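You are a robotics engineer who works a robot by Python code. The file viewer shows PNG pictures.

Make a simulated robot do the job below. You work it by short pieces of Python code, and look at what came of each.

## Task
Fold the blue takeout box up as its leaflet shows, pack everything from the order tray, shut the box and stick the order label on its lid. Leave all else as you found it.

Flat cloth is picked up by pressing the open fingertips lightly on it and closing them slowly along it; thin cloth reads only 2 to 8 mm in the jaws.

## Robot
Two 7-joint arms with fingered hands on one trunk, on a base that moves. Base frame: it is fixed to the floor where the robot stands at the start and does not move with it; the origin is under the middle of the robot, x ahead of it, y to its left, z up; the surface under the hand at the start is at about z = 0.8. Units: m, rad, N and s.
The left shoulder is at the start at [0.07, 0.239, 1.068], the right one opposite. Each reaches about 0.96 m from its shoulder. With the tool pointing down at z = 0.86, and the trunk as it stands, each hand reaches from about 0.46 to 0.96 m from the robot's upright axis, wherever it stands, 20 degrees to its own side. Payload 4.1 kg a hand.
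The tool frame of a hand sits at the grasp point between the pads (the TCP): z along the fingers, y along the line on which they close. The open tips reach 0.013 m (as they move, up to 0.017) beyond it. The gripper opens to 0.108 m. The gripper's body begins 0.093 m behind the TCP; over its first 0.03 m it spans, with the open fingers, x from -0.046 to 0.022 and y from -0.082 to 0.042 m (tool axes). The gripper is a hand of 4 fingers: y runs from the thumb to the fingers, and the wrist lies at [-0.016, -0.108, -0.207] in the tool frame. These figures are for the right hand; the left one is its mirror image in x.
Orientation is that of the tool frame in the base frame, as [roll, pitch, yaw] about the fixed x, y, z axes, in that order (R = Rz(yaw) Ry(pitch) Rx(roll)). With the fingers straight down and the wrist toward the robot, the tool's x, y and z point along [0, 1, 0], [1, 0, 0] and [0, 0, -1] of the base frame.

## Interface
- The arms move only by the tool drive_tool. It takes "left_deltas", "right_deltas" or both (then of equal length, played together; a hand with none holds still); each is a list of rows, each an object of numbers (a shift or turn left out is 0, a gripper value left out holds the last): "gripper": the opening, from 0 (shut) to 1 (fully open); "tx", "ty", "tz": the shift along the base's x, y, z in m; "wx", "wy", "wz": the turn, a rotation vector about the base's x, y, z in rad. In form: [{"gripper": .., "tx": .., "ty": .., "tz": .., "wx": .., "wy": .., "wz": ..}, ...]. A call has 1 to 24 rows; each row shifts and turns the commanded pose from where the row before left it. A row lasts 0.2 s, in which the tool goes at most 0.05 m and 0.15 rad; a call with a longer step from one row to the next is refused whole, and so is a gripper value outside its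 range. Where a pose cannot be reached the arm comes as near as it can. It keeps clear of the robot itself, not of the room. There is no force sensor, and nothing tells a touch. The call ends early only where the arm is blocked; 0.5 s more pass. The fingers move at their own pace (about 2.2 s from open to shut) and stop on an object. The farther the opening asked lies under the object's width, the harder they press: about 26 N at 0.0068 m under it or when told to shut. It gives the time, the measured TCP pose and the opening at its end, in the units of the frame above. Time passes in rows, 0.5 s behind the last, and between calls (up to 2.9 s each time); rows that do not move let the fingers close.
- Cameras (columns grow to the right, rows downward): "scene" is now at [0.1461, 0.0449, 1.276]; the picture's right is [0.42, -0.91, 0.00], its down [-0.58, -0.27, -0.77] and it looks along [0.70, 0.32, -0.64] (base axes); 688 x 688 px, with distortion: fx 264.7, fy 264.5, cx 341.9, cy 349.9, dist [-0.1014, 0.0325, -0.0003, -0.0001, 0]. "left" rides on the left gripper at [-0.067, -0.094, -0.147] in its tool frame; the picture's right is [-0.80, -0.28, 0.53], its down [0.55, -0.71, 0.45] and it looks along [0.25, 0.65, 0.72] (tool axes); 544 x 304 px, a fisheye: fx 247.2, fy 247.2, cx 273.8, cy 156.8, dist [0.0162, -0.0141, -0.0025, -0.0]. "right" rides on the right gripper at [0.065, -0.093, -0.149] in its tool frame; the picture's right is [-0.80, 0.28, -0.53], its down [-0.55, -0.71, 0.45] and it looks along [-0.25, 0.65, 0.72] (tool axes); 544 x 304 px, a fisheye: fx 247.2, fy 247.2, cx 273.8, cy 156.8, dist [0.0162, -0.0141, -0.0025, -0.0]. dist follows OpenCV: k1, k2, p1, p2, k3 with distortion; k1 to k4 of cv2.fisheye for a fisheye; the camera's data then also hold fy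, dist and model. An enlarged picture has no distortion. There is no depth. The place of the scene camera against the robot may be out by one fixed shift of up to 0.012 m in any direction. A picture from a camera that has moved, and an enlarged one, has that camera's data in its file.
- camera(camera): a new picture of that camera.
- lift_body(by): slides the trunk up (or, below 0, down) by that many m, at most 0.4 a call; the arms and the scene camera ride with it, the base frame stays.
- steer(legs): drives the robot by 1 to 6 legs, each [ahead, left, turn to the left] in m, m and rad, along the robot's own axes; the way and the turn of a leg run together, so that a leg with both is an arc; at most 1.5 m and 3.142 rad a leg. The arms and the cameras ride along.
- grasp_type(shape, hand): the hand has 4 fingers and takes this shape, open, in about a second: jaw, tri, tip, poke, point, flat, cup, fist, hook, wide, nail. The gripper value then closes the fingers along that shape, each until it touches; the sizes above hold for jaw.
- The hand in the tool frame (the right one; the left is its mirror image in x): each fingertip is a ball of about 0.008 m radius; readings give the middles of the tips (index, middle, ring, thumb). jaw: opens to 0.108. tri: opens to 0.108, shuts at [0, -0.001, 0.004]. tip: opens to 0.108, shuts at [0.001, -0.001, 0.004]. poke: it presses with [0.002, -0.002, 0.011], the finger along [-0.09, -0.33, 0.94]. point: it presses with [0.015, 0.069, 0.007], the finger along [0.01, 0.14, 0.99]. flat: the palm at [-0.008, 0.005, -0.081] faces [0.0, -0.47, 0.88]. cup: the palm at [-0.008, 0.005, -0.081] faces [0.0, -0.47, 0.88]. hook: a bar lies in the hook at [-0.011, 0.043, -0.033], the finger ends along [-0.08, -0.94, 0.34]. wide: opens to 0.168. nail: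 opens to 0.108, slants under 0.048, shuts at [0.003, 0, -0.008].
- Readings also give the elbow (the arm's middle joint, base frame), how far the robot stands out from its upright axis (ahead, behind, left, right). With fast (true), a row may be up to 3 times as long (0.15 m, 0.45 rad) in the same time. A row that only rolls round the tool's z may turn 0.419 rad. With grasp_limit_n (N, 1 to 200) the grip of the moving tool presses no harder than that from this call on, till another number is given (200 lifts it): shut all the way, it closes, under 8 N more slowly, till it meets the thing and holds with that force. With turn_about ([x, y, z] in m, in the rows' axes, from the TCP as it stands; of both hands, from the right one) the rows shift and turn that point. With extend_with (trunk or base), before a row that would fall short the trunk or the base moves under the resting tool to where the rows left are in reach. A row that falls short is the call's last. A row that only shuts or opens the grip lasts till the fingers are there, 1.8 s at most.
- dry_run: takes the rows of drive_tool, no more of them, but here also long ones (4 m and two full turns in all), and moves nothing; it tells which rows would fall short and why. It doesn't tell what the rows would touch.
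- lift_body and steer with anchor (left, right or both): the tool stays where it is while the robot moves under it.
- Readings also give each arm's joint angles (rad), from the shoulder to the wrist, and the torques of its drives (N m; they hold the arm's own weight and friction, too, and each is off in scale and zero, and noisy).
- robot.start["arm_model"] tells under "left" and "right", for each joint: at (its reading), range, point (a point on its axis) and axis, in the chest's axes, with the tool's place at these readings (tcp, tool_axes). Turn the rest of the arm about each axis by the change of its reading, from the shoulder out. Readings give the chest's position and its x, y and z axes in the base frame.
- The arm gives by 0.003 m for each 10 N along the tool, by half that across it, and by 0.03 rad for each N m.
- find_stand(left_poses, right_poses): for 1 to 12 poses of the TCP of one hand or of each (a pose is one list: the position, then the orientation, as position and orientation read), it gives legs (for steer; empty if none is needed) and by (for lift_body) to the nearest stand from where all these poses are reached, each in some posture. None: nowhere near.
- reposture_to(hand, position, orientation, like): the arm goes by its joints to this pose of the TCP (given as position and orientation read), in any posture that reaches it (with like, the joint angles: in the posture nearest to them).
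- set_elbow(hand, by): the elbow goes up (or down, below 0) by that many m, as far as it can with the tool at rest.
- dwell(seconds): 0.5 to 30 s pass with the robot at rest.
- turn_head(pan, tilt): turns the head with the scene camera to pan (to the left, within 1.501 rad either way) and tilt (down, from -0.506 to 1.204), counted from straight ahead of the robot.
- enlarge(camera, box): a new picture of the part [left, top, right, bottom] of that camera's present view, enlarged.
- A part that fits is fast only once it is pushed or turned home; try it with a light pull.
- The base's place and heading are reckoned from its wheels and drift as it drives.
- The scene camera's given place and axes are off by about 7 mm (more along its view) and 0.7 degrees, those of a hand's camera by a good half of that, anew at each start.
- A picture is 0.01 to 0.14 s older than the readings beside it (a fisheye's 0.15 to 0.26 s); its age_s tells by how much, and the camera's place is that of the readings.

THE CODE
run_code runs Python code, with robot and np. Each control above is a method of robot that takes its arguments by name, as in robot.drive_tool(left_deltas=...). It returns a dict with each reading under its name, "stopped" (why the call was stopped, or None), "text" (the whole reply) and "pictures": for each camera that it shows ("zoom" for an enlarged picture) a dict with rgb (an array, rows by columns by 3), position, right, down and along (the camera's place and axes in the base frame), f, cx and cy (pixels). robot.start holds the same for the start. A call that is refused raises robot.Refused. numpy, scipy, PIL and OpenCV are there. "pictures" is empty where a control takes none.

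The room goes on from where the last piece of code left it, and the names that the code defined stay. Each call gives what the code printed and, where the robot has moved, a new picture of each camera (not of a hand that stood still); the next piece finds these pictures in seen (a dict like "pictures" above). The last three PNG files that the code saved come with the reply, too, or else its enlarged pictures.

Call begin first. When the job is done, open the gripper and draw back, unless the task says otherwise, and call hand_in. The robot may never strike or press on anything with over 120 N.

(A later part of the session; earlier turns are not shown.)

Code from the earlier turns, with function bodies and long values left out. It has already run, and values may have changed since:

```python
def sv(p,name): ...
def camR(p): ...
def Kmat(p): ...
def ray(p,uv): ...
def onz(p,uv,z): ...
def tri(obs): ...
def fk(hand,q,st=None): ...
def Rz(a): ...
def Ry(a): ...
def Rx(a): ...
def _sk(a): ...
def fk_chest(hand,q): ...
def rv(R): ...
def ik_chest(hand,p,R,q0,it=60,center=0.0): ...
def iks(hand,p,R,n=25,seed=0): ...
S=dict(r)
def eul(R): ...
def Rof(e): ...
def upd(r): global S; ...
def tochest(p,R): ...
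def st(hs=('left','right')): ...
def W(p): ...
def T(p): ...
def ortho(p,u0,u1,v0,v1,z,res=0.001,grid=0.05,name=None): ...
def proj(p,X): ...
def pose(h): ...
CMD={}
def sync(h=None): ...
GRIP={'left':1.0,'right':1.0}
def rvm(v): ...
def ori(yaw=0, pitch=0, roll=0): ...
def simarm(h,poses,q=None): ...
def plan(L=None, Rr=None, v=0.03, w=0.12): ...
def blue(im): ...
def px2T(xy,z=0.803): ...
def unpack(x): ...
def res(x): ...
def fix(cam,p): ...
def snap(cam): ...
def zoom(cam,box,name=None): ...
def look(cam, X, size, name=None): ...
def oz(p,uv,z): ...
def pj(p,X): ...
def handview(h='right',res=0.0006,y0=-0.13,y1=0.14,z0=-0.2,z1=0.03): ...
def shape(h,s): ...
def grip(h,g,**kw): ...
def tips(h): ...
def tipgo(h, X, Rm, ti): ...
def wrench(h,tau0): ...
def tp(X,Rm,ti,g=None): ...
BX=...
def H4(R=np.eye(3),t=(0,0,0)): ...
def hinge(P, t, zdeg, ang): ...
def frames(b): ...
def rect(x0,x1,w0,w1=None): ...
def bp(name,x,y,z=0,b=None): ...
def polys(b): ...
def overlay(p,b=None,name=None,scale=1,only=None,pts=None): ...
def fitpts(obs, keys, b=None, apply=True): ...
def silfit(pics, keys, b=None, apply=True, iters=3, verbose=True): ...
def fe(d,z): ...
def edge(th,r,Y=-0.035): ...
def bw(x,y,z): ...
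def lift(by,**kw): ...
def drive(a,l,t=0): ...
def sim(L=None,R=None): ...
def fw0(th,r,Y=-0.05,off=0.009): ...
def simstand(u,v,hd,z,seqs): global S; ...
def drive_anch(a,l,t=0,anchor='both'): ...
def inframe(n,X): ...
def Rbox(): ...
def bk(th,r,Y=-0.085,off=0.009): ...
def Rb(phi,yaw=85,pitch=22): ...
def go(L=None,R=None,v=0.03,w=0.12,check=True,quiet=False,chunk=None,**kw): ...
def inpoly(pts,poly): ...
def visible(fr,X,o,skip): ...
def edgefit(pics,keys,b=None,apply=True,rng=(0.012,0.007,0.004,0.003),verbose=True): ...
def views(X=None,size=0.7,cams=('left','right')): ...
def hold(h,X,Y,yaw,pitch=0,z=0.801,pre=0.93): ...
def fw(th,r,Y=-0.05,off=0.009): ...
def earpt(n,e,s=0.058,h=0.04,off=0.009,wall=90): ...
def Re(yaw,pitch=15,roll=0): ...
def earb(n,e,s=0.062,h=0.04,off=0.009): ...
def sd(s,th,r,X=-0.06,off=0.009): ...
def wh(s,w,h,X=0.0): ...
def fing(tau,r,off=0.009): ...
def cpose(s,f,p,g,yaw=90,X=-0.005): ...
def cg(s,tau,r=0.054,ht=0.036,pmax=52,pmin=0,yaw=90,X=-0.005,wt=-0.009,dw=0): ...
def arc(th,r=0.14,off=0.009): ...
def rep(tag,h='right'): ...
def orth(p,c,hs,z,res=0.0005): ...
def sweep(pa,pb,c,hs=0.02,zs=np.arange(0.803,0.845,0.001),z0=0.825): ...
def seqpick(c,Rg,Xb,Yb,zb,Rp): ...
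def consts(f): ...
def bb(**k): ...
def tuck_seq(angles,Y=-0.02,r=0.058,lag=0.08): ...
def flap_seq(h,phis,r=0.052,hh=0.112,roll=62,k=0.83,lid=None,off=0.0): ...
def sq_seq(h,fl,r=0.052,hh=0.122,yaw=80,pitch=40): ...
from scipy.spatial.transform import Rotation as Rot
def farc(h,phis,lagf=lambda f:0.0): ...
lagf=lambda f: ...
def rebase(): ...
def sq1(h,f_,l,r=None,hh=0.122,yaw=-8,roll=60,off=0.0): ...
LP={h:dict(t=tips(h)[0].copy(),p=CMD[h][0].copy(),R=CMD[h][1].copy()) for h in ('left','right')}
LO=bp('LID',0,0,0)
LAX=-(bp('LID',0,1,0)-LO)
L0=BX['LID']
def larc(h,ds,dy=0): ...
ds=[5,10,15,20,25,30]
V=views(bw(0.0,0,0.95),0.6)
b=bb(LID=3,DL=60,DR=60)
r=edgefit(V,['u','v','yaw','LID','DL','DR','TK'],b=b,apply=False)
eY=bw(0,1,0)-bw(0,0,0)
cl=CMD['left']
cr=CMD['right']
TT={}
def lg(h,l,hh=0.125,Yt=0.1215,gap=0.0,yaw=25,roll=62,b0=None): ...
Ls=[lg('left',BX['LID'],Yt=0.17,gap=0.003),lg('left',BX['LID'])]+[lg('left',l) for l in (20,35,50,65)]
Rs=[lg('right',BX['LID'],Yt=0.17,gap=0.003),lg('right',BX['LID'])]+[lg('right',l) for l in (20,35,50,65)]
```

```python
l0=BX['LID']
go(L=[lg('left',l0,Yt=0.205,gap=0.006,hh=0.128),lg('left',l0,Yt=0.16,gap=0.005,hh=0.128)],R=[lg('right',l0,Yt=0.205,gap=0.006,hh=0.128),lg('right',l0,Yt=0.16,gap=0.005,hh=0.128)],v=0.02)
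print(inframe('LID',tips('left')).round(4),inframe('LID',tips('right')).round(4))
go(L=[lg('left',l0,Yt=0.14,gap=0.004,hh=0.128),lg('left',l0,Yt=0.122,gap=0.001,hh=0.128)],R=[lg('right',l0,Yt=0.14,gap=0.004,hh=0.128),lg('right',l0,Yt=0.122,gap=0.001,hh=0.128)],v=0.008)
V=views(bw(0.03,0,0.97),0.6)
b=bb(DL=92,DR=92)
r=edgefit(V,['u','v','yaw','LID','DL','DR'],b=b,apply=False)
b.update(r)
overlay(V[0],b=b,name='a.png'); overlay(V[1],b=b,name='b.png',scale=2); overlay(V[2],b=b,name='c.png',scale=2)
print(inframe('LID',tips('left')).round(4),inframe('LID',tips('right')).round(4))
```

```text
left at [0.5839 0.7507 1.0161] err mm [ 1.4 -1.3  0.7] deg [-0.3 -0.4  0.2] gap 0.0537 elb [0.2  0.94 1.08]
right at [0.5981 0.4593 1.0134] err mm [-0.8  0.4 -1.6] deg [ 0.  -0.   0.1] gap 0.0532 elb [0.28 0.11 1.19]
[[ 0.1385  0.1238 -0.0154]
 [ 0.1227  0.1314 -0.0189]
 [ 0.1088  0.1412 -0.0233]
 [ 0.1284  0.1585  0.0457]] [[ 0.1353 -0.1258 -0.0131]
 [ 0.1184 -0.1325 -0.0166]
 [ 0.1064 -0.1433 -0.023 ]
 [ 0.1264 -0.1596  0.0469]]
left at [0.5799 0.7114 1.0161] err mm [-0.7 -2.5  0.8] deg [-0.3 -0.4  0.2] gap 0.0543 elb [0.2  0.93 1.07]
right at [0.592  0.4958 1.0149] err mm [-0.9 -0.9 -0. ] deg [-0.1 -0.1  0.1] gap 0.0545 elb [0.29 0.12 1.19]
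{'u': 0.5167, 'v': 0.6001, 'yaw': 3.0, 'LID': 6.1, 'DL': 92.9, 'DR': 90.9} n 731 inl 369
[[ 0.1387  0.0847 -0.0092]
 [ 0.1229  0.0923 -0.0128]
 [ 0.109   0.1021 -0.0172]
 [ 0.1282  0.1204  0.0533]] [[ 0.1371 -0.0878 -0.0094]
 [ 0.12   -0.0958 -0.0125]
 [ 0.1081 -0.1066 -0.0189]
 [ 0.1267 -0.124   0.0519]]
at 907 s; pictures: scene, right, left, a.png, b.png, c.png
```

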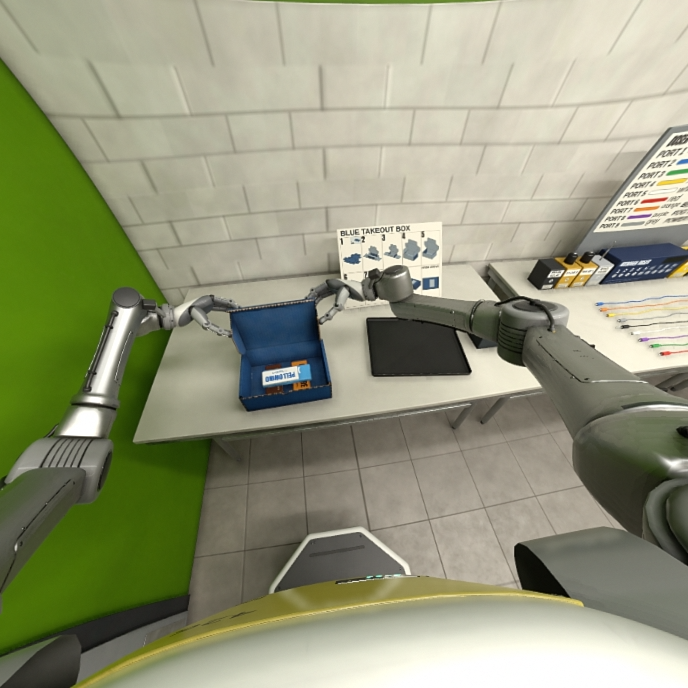

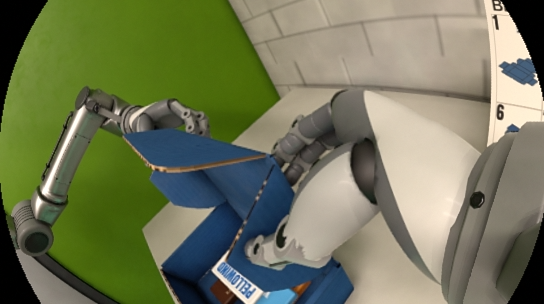

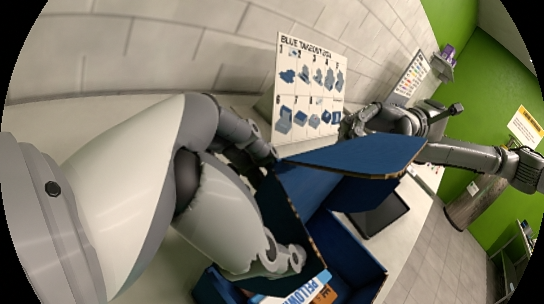

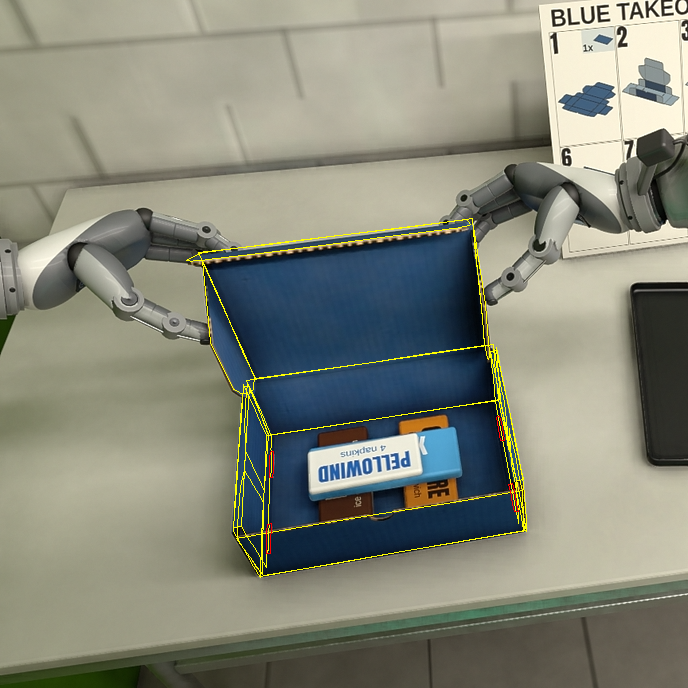

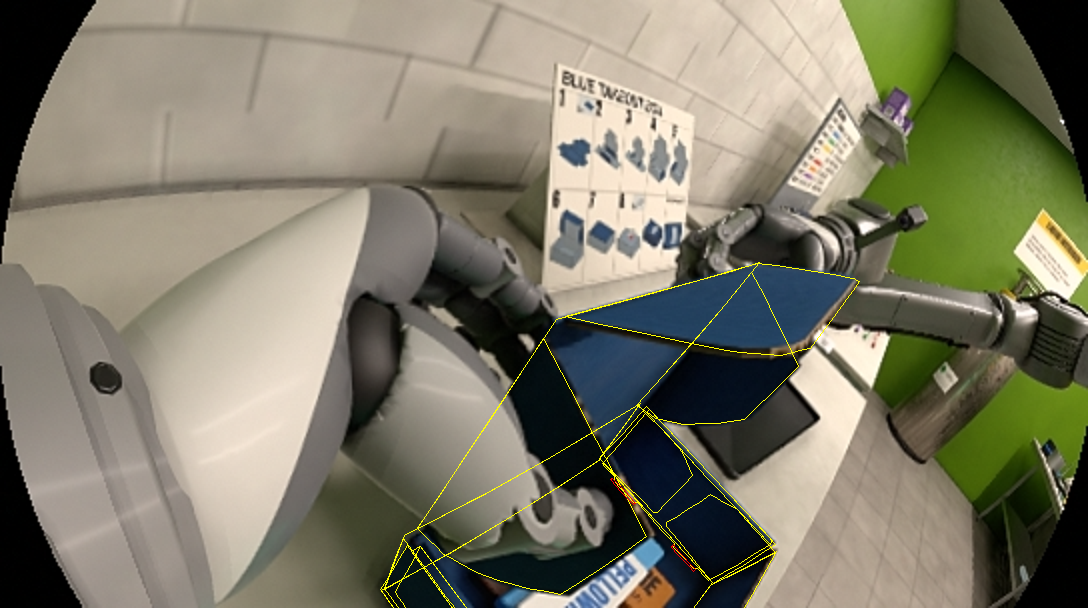

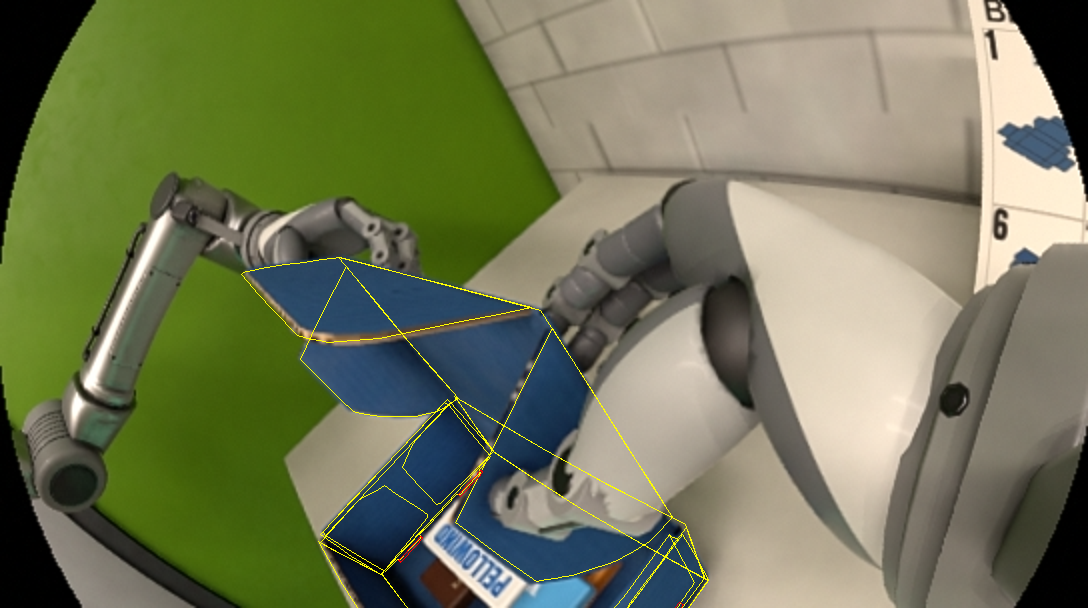

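```python
BX.update(r); B0=dict(BX)
ls=[7,12,17,22,27,32]
go(L=[lg('left',l,Yt=0.1228,hh=0.128-0.00014*(l-7)) for l in ls],R=[lg('right',l,Yt=0.1195,hh=0.128-0.00014*(l-7)) for l in ls],v=0.008,w=0.06)
V=views(bw(0.02,0,0.95),0.6)
b=bb(LID=31,DL=93,DR=93)
r=edgefit(V,['u','v','yaw','LID','DL','DR'],b=b,apply=False)
b.update(r)
overlay(V[0],b=b,name='a.png'); overlay(V[1],b=b,name='b.png',scale=2); overlay(V[2],b=b,name='c.png',scale=2)
```

```text
left at [0.526  0.7084 0.9903] err mm [ 0.3 -1.8  1.1] deg [-0.3 -0.3  0.3] gap 0.0545 elb [0.12 0.93 1.01]
right at [0.5365 0.4929 0.9893] err mm [-1.1 -1.8  0.2] deg [-0.1  0.2  0.2] gap 0.0547 elb [0.22 0.08 1.12]
{'u': 0.5134, 'v': 0.5998, 'yaw': 1.9, 'LID': 30.0, 'DL': 92.5, 'DR': 93.2} n 680 inl 269
at 911 s; pictures: scene, right, left, a.png, b.png, c.png
```

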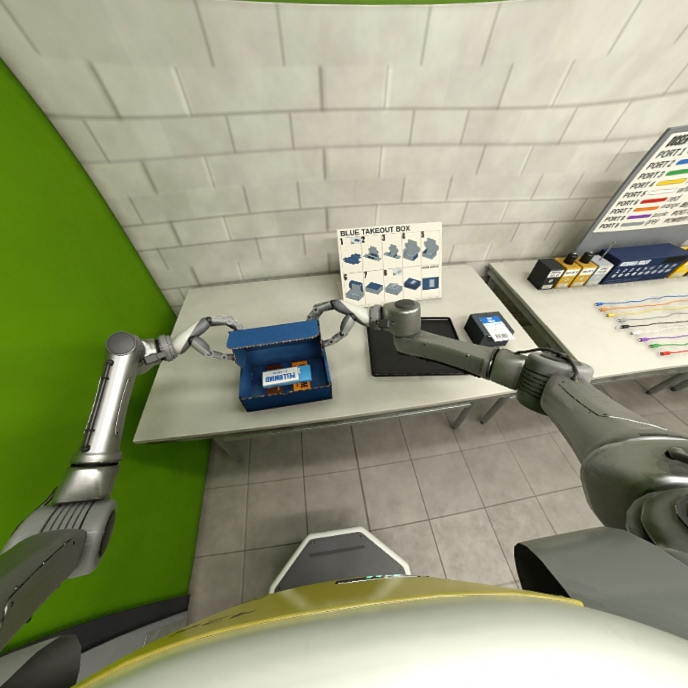

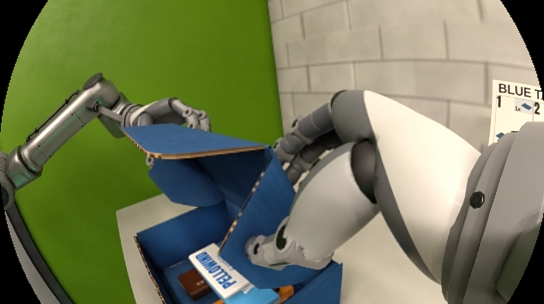

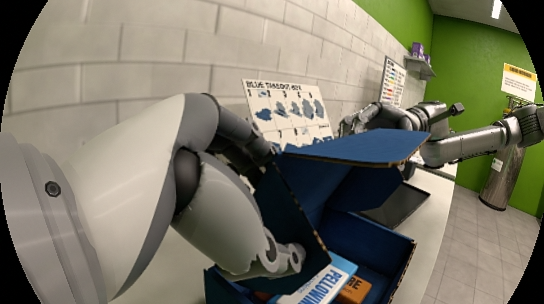

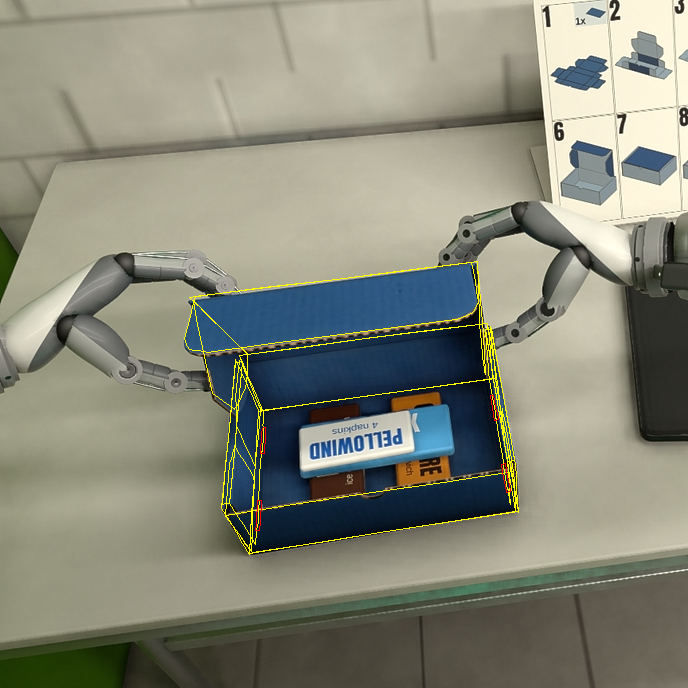

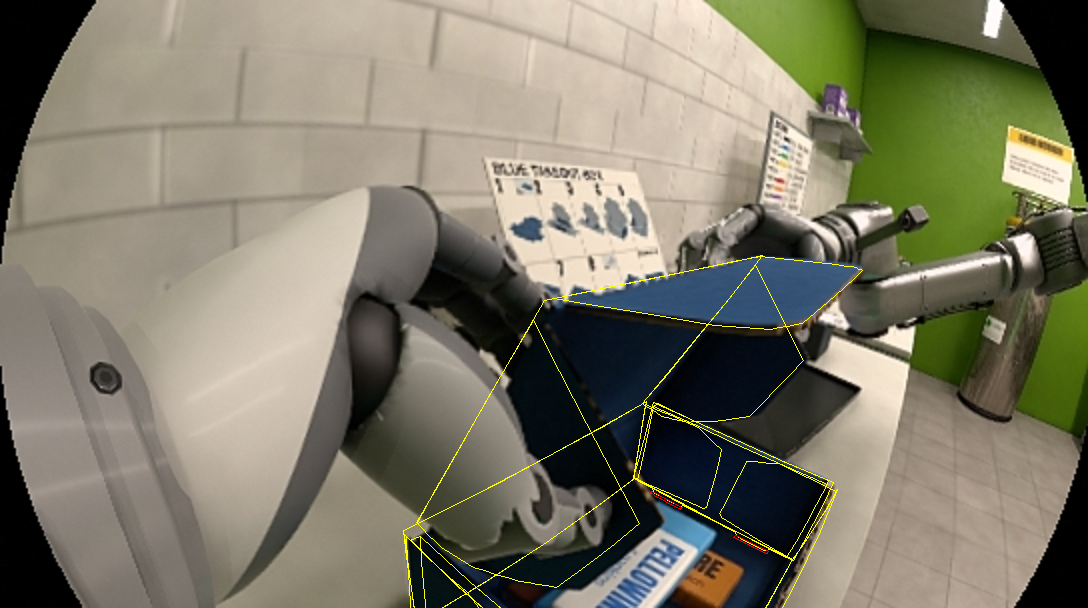

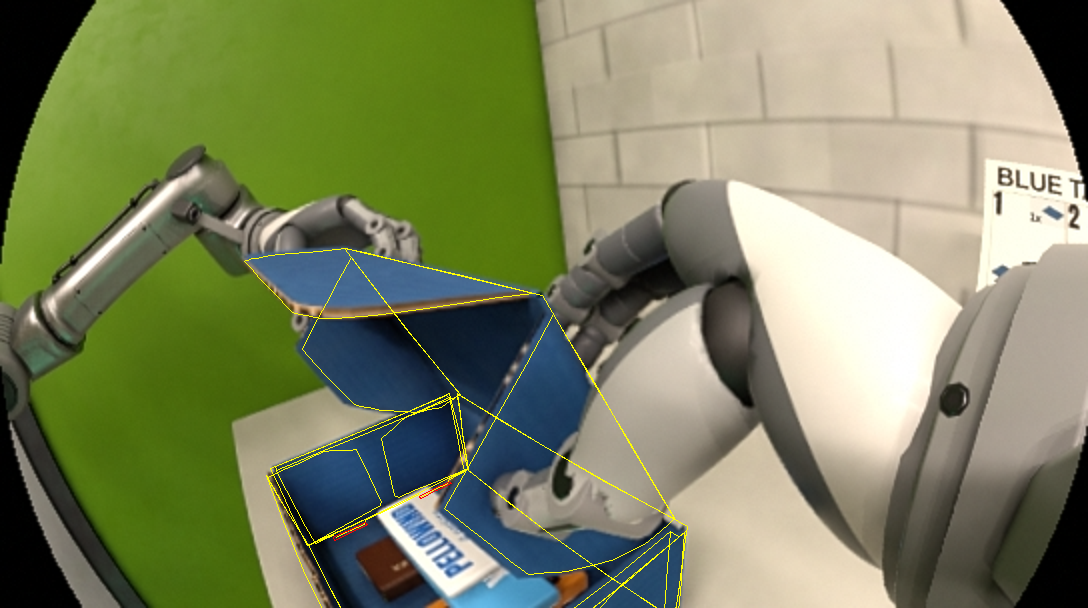

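```python
b=bb(LID=31,DL=93,DR=93)
r=edgefit(V,['u','v','yaw','LID','B','ry'],b=b,apply=False)
z1=look('right',bw(0.05,0.12,0.885),0.12,'a.png')
z2=look('left',bw(0.05,-0.12,0.885),0.12,'b.png')
z3=look('scene',bw(0.04,0.0,0.89),0.32,'c.png')
```

```text
{'u': 0.514, 'v': 0.6, 'yaw': 2.8, 'LID': 22.8, 'B': 91.7, 'ry': 1.0} n 659 inl 375
at 911 s; pictures: a.png, b.png, c.png
```

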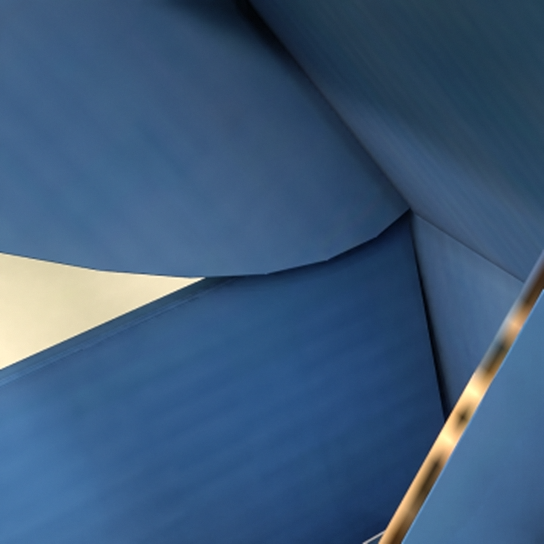

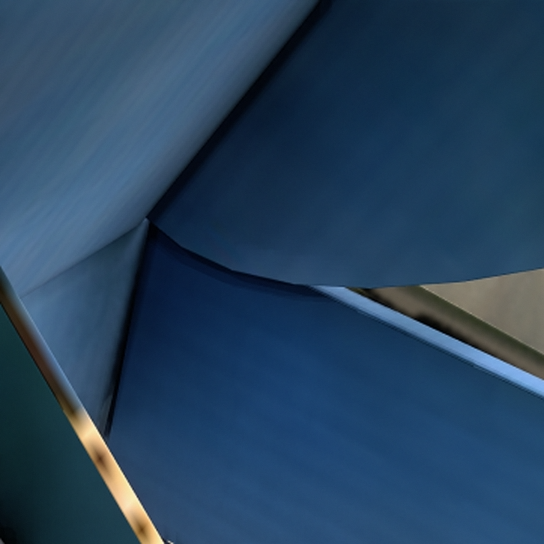

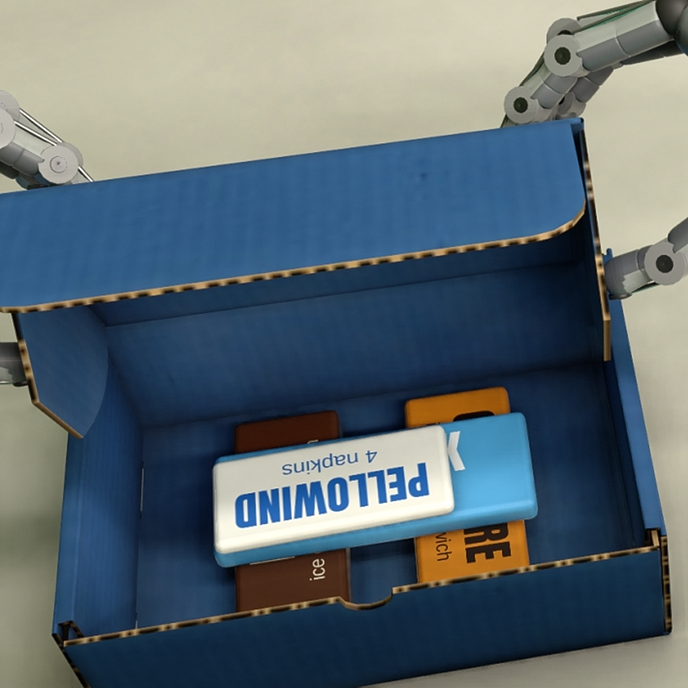

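```python
b=bb(u=0.514,v=0.600,yaw=2.8,B=90.5,LID=24.3,DL=93,DR=93)
r=edgefit(V,['u','v','yaw','LID','B'],b=b,apply=False); b.update(r); BX.update(b)
print(inframe('LID',tips('left')).round(4),inframe('LID',tips('right')).round(4))
psi0=BX['B']+BX['LID']-90
LP={h:dict(p=CMD[h][0].copy(),R=CMD[h][1].copy()) for h in ('left','right')}
LO=bp('LID',0,0,0); LAX=-(bp('LID',0,1,0)-LO); E1=bp('LID',1,0,0)-LO
def larc2(h,ds,rin=0.0001,dy=0.0):
    F_=LP[h]; out=[]
    for d in ds:
        Q=Rot.from_rotvec(LAX*np.radians(d)).as_matrix()
        out.append((LO+Q@(F_['p']-LO-E1*rin*d)+dy*LAX*(-1 if h=='left' else 1),Q@F_['R']))
    return out
ds=np.linspace(0,57-psi0,8)[1:]
Ls=larc2('left',ds); Rs=larc2('right',ds)
print('final thumb z',(Ls[-1][0]+Ls[-1][1]@TT['left'][3]),(Rs[-1][0]+Rs[-1][1]@TT['right'][3]))
go(L=Ls,R=Rs,v=0.008,w=0.06)
V=views(bw(0.0,0,0.92),0.55)
b=bb(LID=BX['LID']+ds[-1])
r=edgefit(V,['u','v','yaw','LID','B','TK'],b=b,apply=False)
b.update(r)
overlay(V[0],b=b,name='a.png'); overlay(V[1],b=b,name='b.png',scale=2); overlay(V[2],b=b,name='c.png',scale=2)
```

```text
{'u': 0.5152, 'v': 0.5999, 'yaw': 2.6, 'LID': 22.7, 'B': 91.3} n 664 inl 344
[[ 0.1314  0.0867 -0.0108]
 [ 0.1157  0.0943 -0.0154]
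 [ 0.1021  0.1042 -0.0205]
 [ 0.1174  0.1213  0.0492]] [[ 0.1304 -0.0856 -0.0116]
 [ 0.1128 -0.0936 -0.0148]
 [ 0.1012 -0.1043 -0.0219]
 [ 0.1169 -0.1228  0.0489]]
final thumb z [0.4688 0.7208 0.9039] [0.4816 0.4788 0.9056]
left at [0.4834 0.7074 0.9347] err mm [ 1.4 -0.9  0.6] deg [-0.1 -0.3 -0.1] gap 0.0531 elb [0.05 0.88 0.97]
right at [0.4925 0.4914 0.936 ] err mm [-1.1 -1.3  0.8] deg [-0.2  0.   0.1] gap 0.054 elb [0.12 0.12 1.01]
{'u': 0.5166, 'v': 0.6008, 'yaw': 2.8, 'LID': 56.0, 'B': 91.1, 'TK': 54.6} n 633 inl 426
at 916 s; pictures: scene, right, left, a.png, b.png, c.png
```

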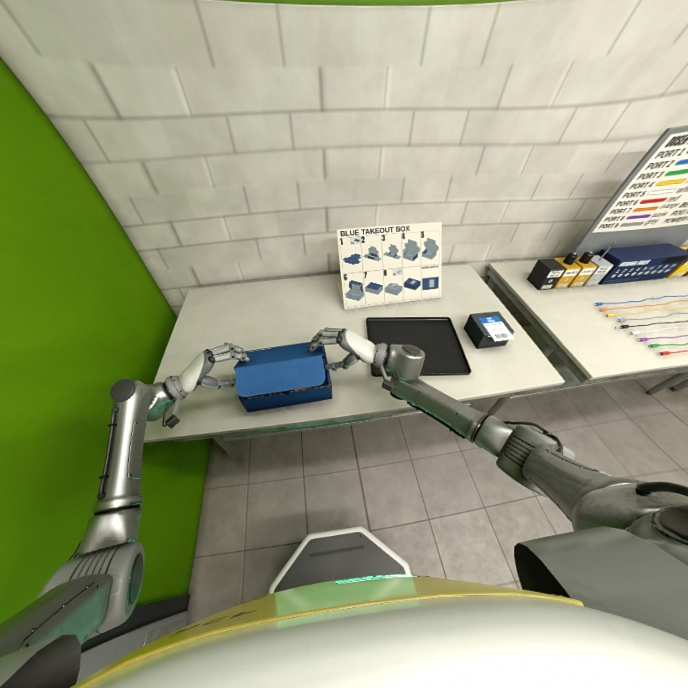

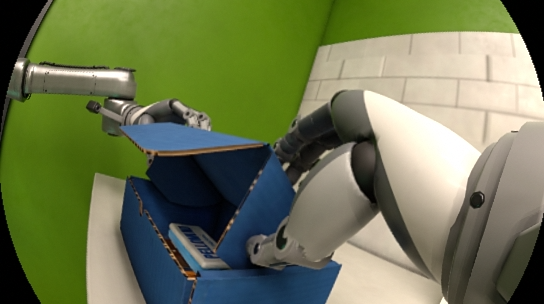

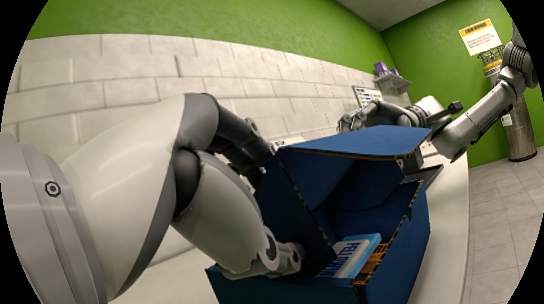

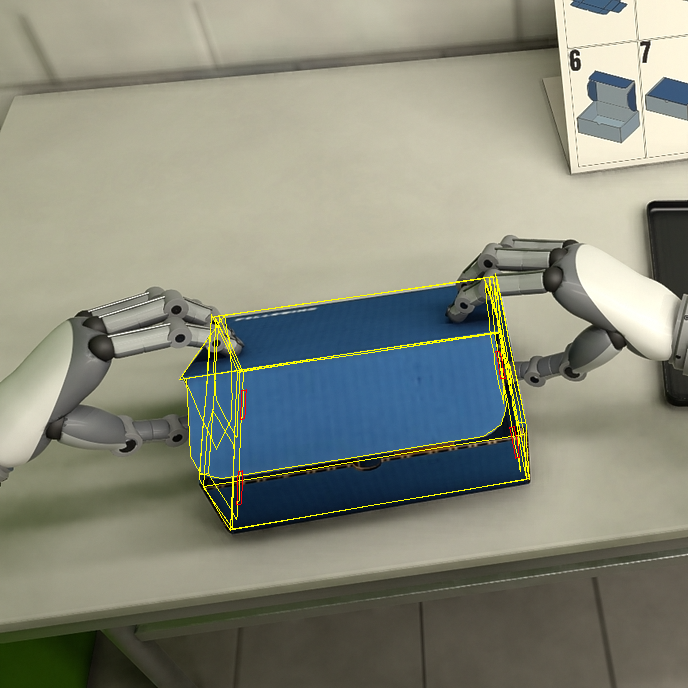

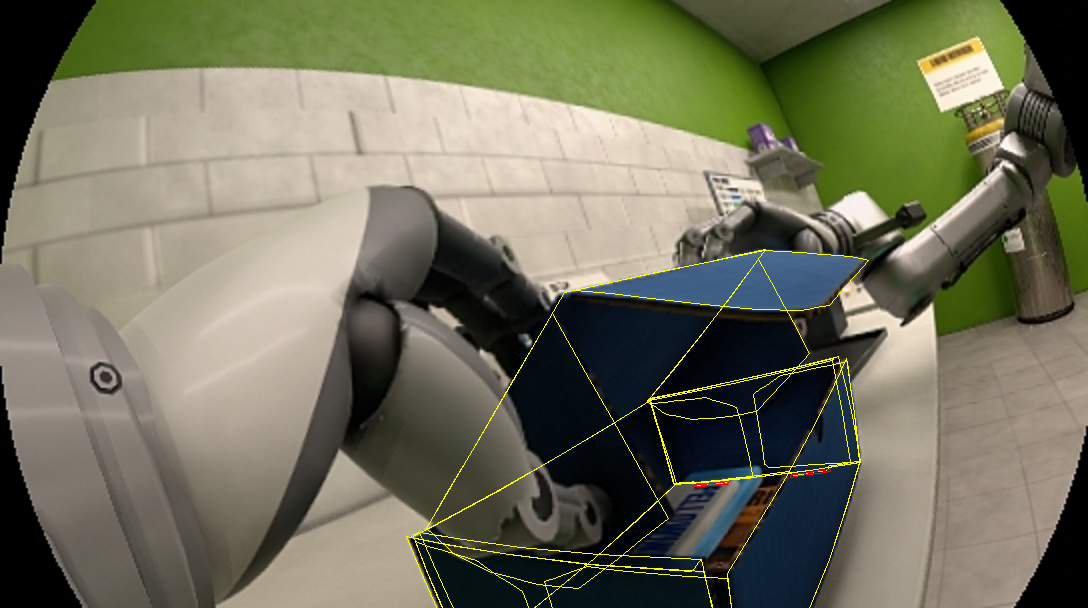

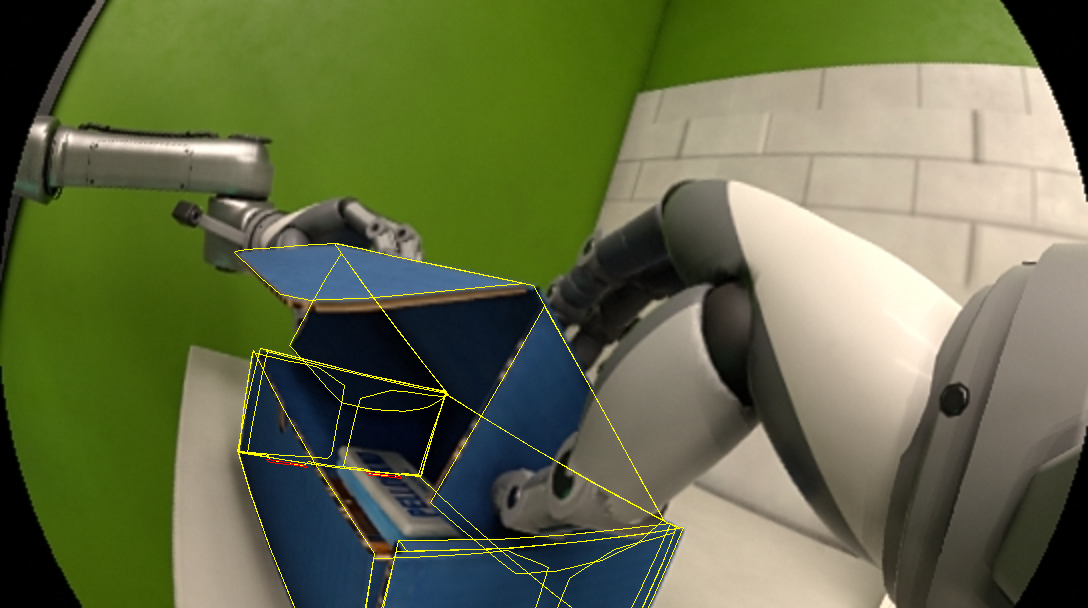

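```python
BX.update(r)
LO=bp('LID',0,0,0); E1=bp('LID',1,0,0)-LO; NL=bp('LID',0,0,1)-LO
def swing(h,angs):
    s=1 if h=='left' else -1
    p,Rm=CMD[h][0].copy(),CMD[h][1].copy(); ix=p+Rm@TT[h][0]; out=[]
    for a in angs:
        Q=Rot.from_rotvec(-s*E1*np.radians(a)).as_matrix()
        out.append((ix-Q@Rm@TT[h][0],Q@Rm))
    return out
Ls=swing('left',[7,14,21,27]); Rs=swing('right',[7,14,21,27])
print(inframe('LID',Ls[-1][0]+TT['left']@Ls[-1][1].T).round(4),inframe('LID',Rs[-1][0]+TT['right']@Rs[-1][1].T).round(4))
sim(L=Ls,R=Rs)
go(L=Ls,R=Rs,v=0.01,w=0.07)
c=CMD['right']
go(R=[(c[0]-0.02*NL,c[1]),(c[0]-0.04*NL-0.06*eY,c[1])],v=0.015)
V=views(bw(0.0,0,0.92),0.55)
r=edgefit(V,['u','v','yaw','LID','B','TK'],apply=False)
b=bb(**r)
overlay(V[0],b=b,name='a.png'); overlay(V[1],b=b,name='b.png',scale=2); overlay(V[2],b=b,name='c.png',scale=2)
```

```text
[[ 0.128   0.0874 -0.0097]
 [ 0.1124  0.0923 -0.017 ]
 [ 0.0988  0.0988 -0.026 ]
 [ 0.1152  0.1459  0.0285]] [[ 0.1274 -0.0861 -0.0105]
 [ 0.1107 -0.0901 -0.0175]
 [ 0.0991 -0.0965 -0.0286]
 [ 0.1152 -0.1434  0.0269]]
left [ 0.327   0.5294 -0.0401  1.6498  1.6446 -1.2899 -0.9243] {'err': 0.0, 'maxv': 0.937, 'minz': 0.971, 'mg': 0.717, 'dq': 0.044}
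right [ 0.7375  0.7027 -1.0691  1.2982 -0.6836  0.6659  1.6345] {'err': 0.0, 'maxv': 0.329, 'minz': 0.973, 'mg': 0.936, 'dq': 0.083}
left at [0.4889 0.7175 0.9461] err mm [ 0.5 -1.6  1.2] deg [-0.4  0.  -0.1] gap 0.0532 elb [0.11 0.94 1.02]
right at [0.5007 0.4823 0.9468] err mm [-0.1 -0.4  1.2] deg [ 0.  -0.   0.1] gap 0.0539 elb [0.22 0.08 1.11]
right at [0.5242 0.4225 0.9807] err mm [-1.6 -1.4  1.5] deg [ 0.  -0.   0.1] gap 0.0535 elb [0.22 0.06 1.14]
{'u': 0.5149, 'v': 0.6001, 'yaw': 2.5, 'LID': 55.4, 'B': 90.8, 'TK': 58.8} n 535 inl 327
at 920 s; pictures: scene, right, left, a.png, b.png, c.png
```

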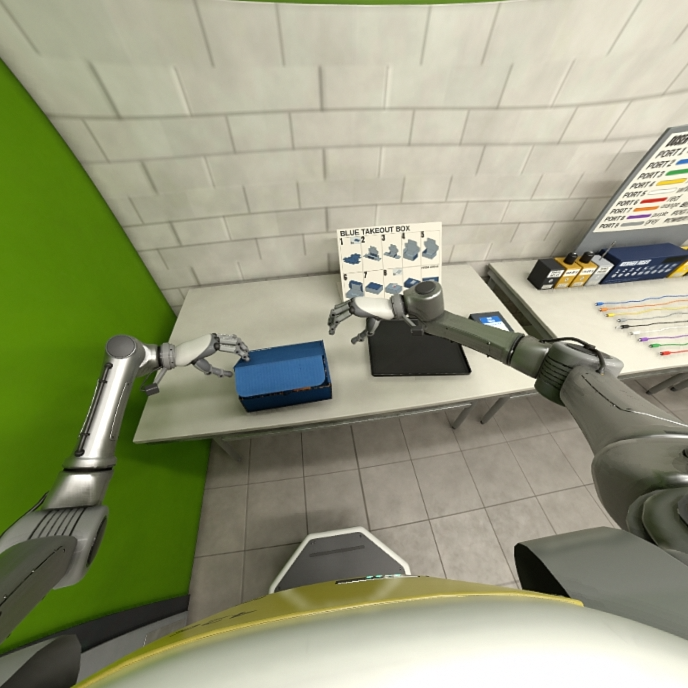

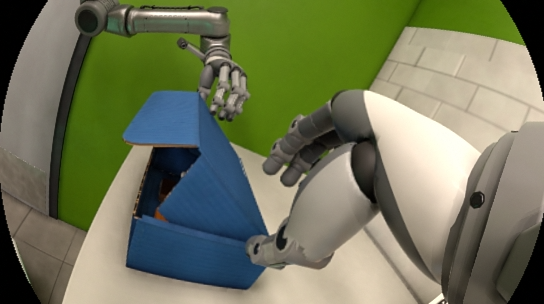

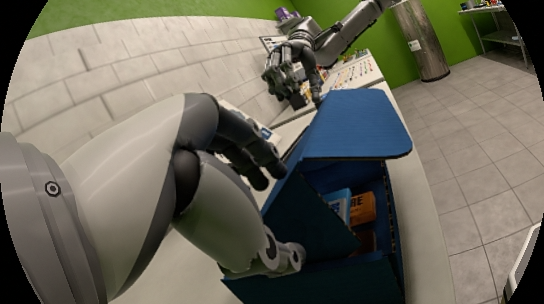

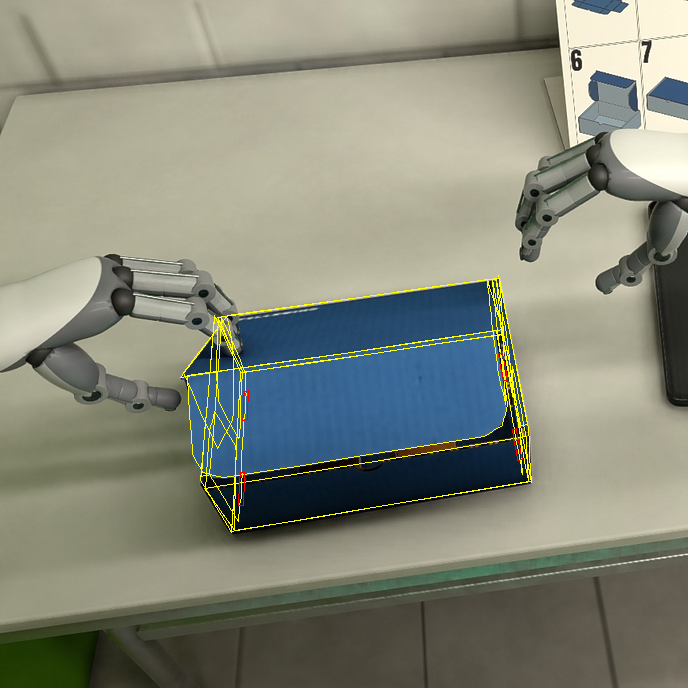

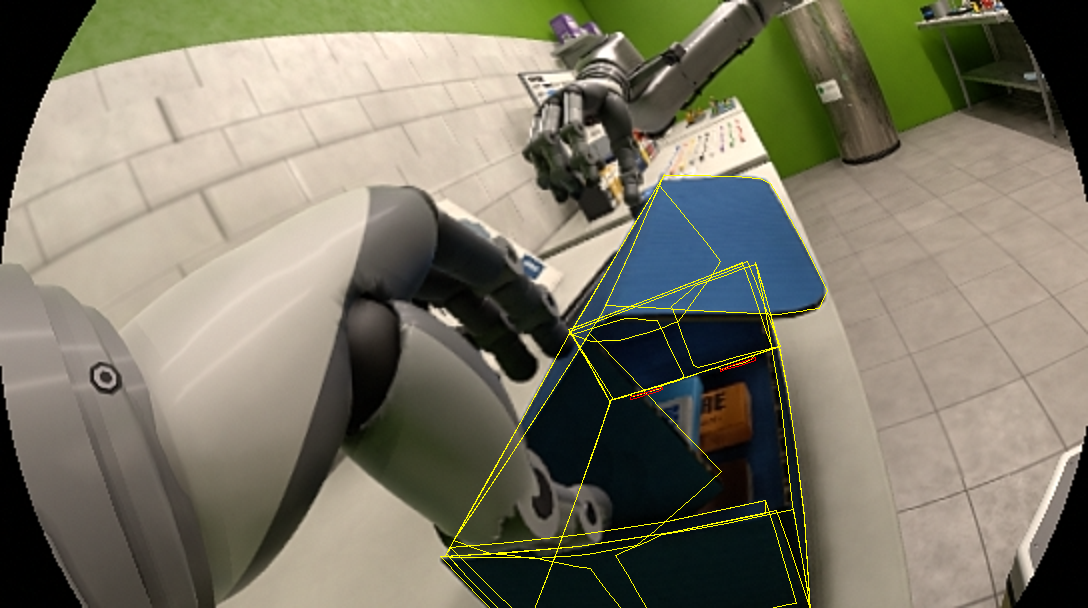

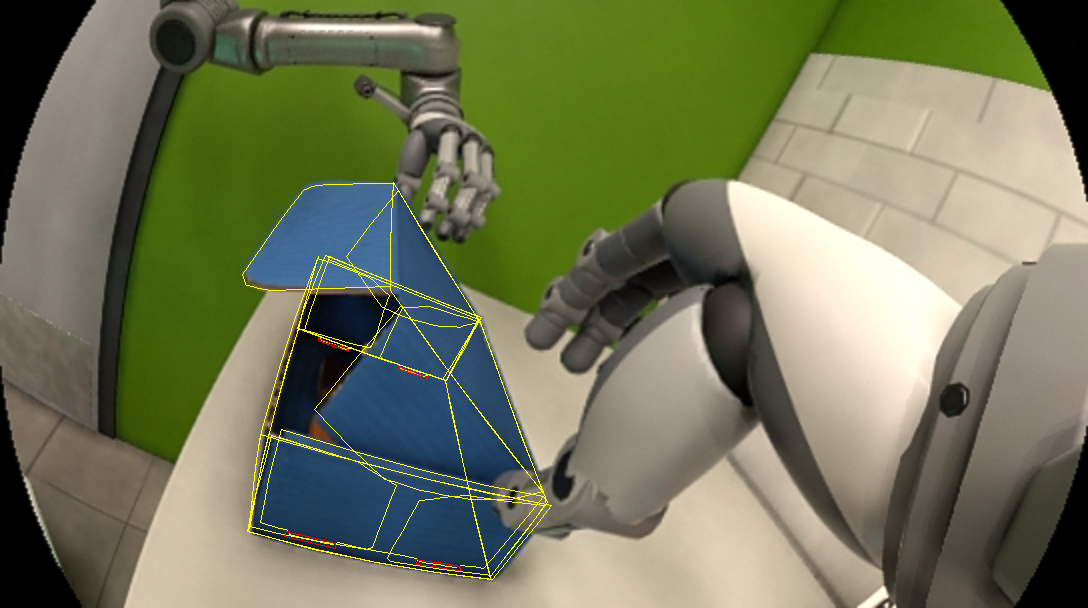

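```python
BX.update(r)
grip('right',1.0)
upd(robot.dwell(seconds=0.5))
P,Rm=pose('right')[:2]; TT['right']=(tips('right')-P)@Rm; print(TT['right'].round(4))
Rt=Re(10,25,0)
def tk1(a,l,r=0.06,off=0.0,Y=0.0):
    b=bb(TK=a,LID=l)
    return tp(bp('TK',r,Y,-0.009-off,b),Rt,TT['right'][3])
l0=BX['LID']
pre=tk1(57,l0,off=0.012)
seq=[(np.array([0.47,0.42,1.06]),Re(40,15,10)),(pre[0]+np.array([0,-0.02,0.05]),Rt),pre]
sim(R=seq+[tk1(80,l0),tk1(104,l0),tk1(104,66)])
go(R=seq,v=0.025)
V=views(bw(-0.03,0,0.92),0.5)
r=edgefit(V,['u','v','yaw','LID','TK'],apply=False)
b=bb(**r)
overlay(V[0],b=b,name='a.png'); overlay(V[1],b=b,name='b.png',scale=2); overlay(V[2],b=b,name='c.png',scale=2)
```

```text
[[ 0.009   0.0612  0.0045]
 [-0.0103  0.0613  0.0039]
 [-0.0282  0.0616 -0.0001]
 [-0.0078 -0.0608  0.0019]]
right [ 1.7768  0.057  -2.4853  1.7985  0.255  -1.2408  2.8265] {'err': 0.0, 'maxv': 0.57, 'minz': 1.035, 'mg': 0.03, 'dq': 0.449}
right at [0.4487 0.6136 1.0012] err mm [ 1.8 -0.6  1.2] deg [-0.2  0.1 -0.2] gap 0.1044 elb [0.36 0.31 1.36]
{'u': 0.5142, 'v': 0.5997, 'yaw': 2.7, 'LID': 55.5, 'TK': 60.2} n 281 inl 168
at 926 s; pictures: scene, right, a.png, b.png, c.png
```

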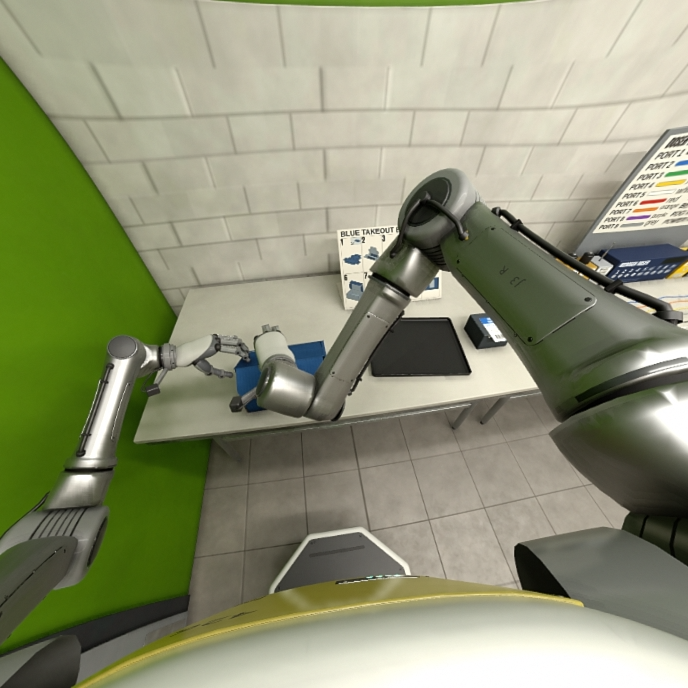

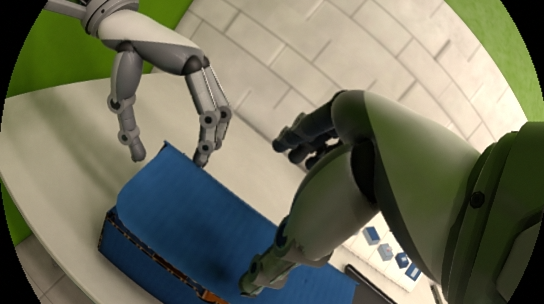

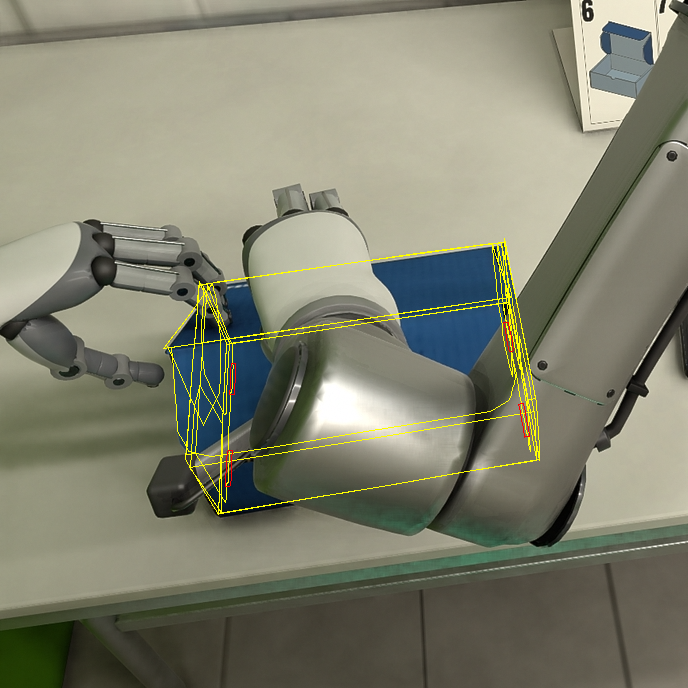

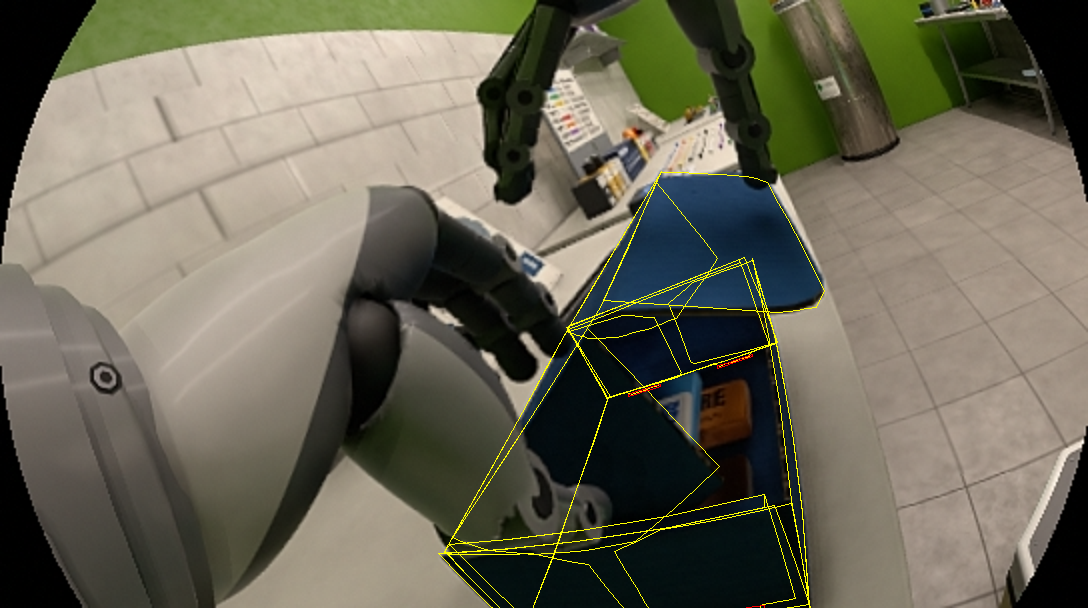

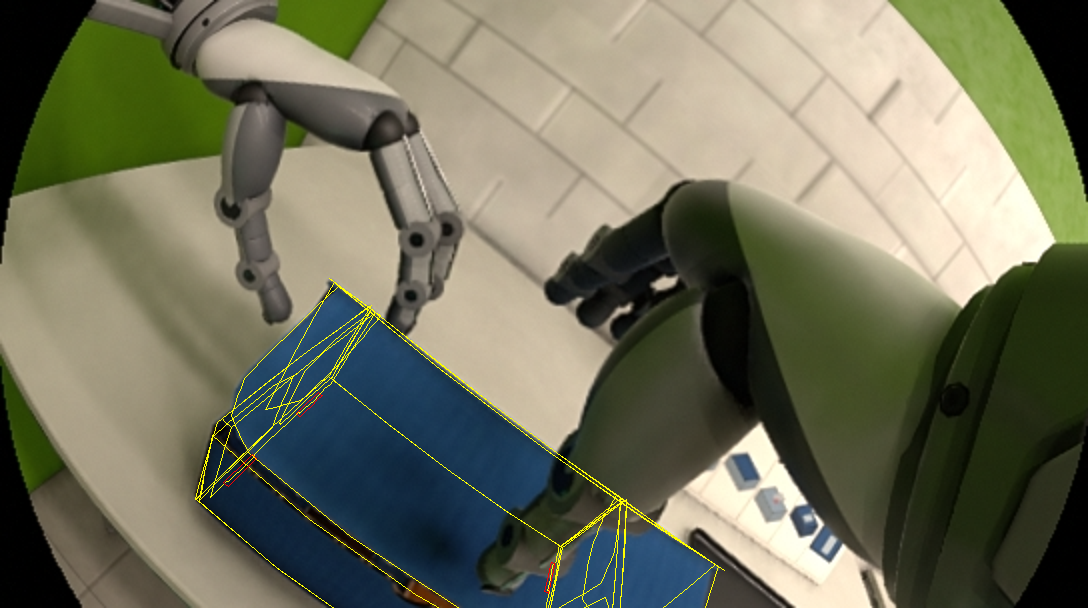

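```python
upd(robot.set_elbow(hand='right',by=-0.22)); sync('right'); print(T(S['right_elbow']),S['right_joint angles'])
angs=[60,67,74,81,88,94,99,104]
sim(R=[tk1(a,l0) for a in angs]+[tk1(104,66)])
go(R=[tk1(a,l0) for a in angs],v=0.008)
V=views(bw(-0.03,0,0.92),0.5)
b=bb(TK=100)
r=edgefit(V,['u','v','yaw','LID','B','TK'],b=b,apply=False)
b.update(r)
overlay(V[0],b=b,name='a.png'); overlay(V[1],b=b,name='b.png',scale=2); overlay(V[2],b=b,name='c.png',scale=2)
```

```text
[0.2951 0.22   1.1321] [1.014, 0.372, -1.532, 1.976, -0.108, -1.571, 1.665]
right [ 0.9494  0.3384 -1.6027  1.7209 -0.2007 -1.3571  1.7521] {'err': 0.0, 'maxv': 0.57, 'minz': 1.035, 'mg': 0.484, 'dq': 0.053}
right at [0.4812 0.6157 0.9499] err mm [-0.4 -0.1 -1. ] deg [ 0.  -0.   0.2] gap 0.106 elb [0.29 0.22 1.12]
{'u': 0.5347, 'v': 0.6018, 'yaw': 3.1, 'LID': 58.6, 'B': 92.2, 'TK': 84.0} n 308 inl 239
at 930 s; pictures: scene, right, a.png, b.png, c.png
```

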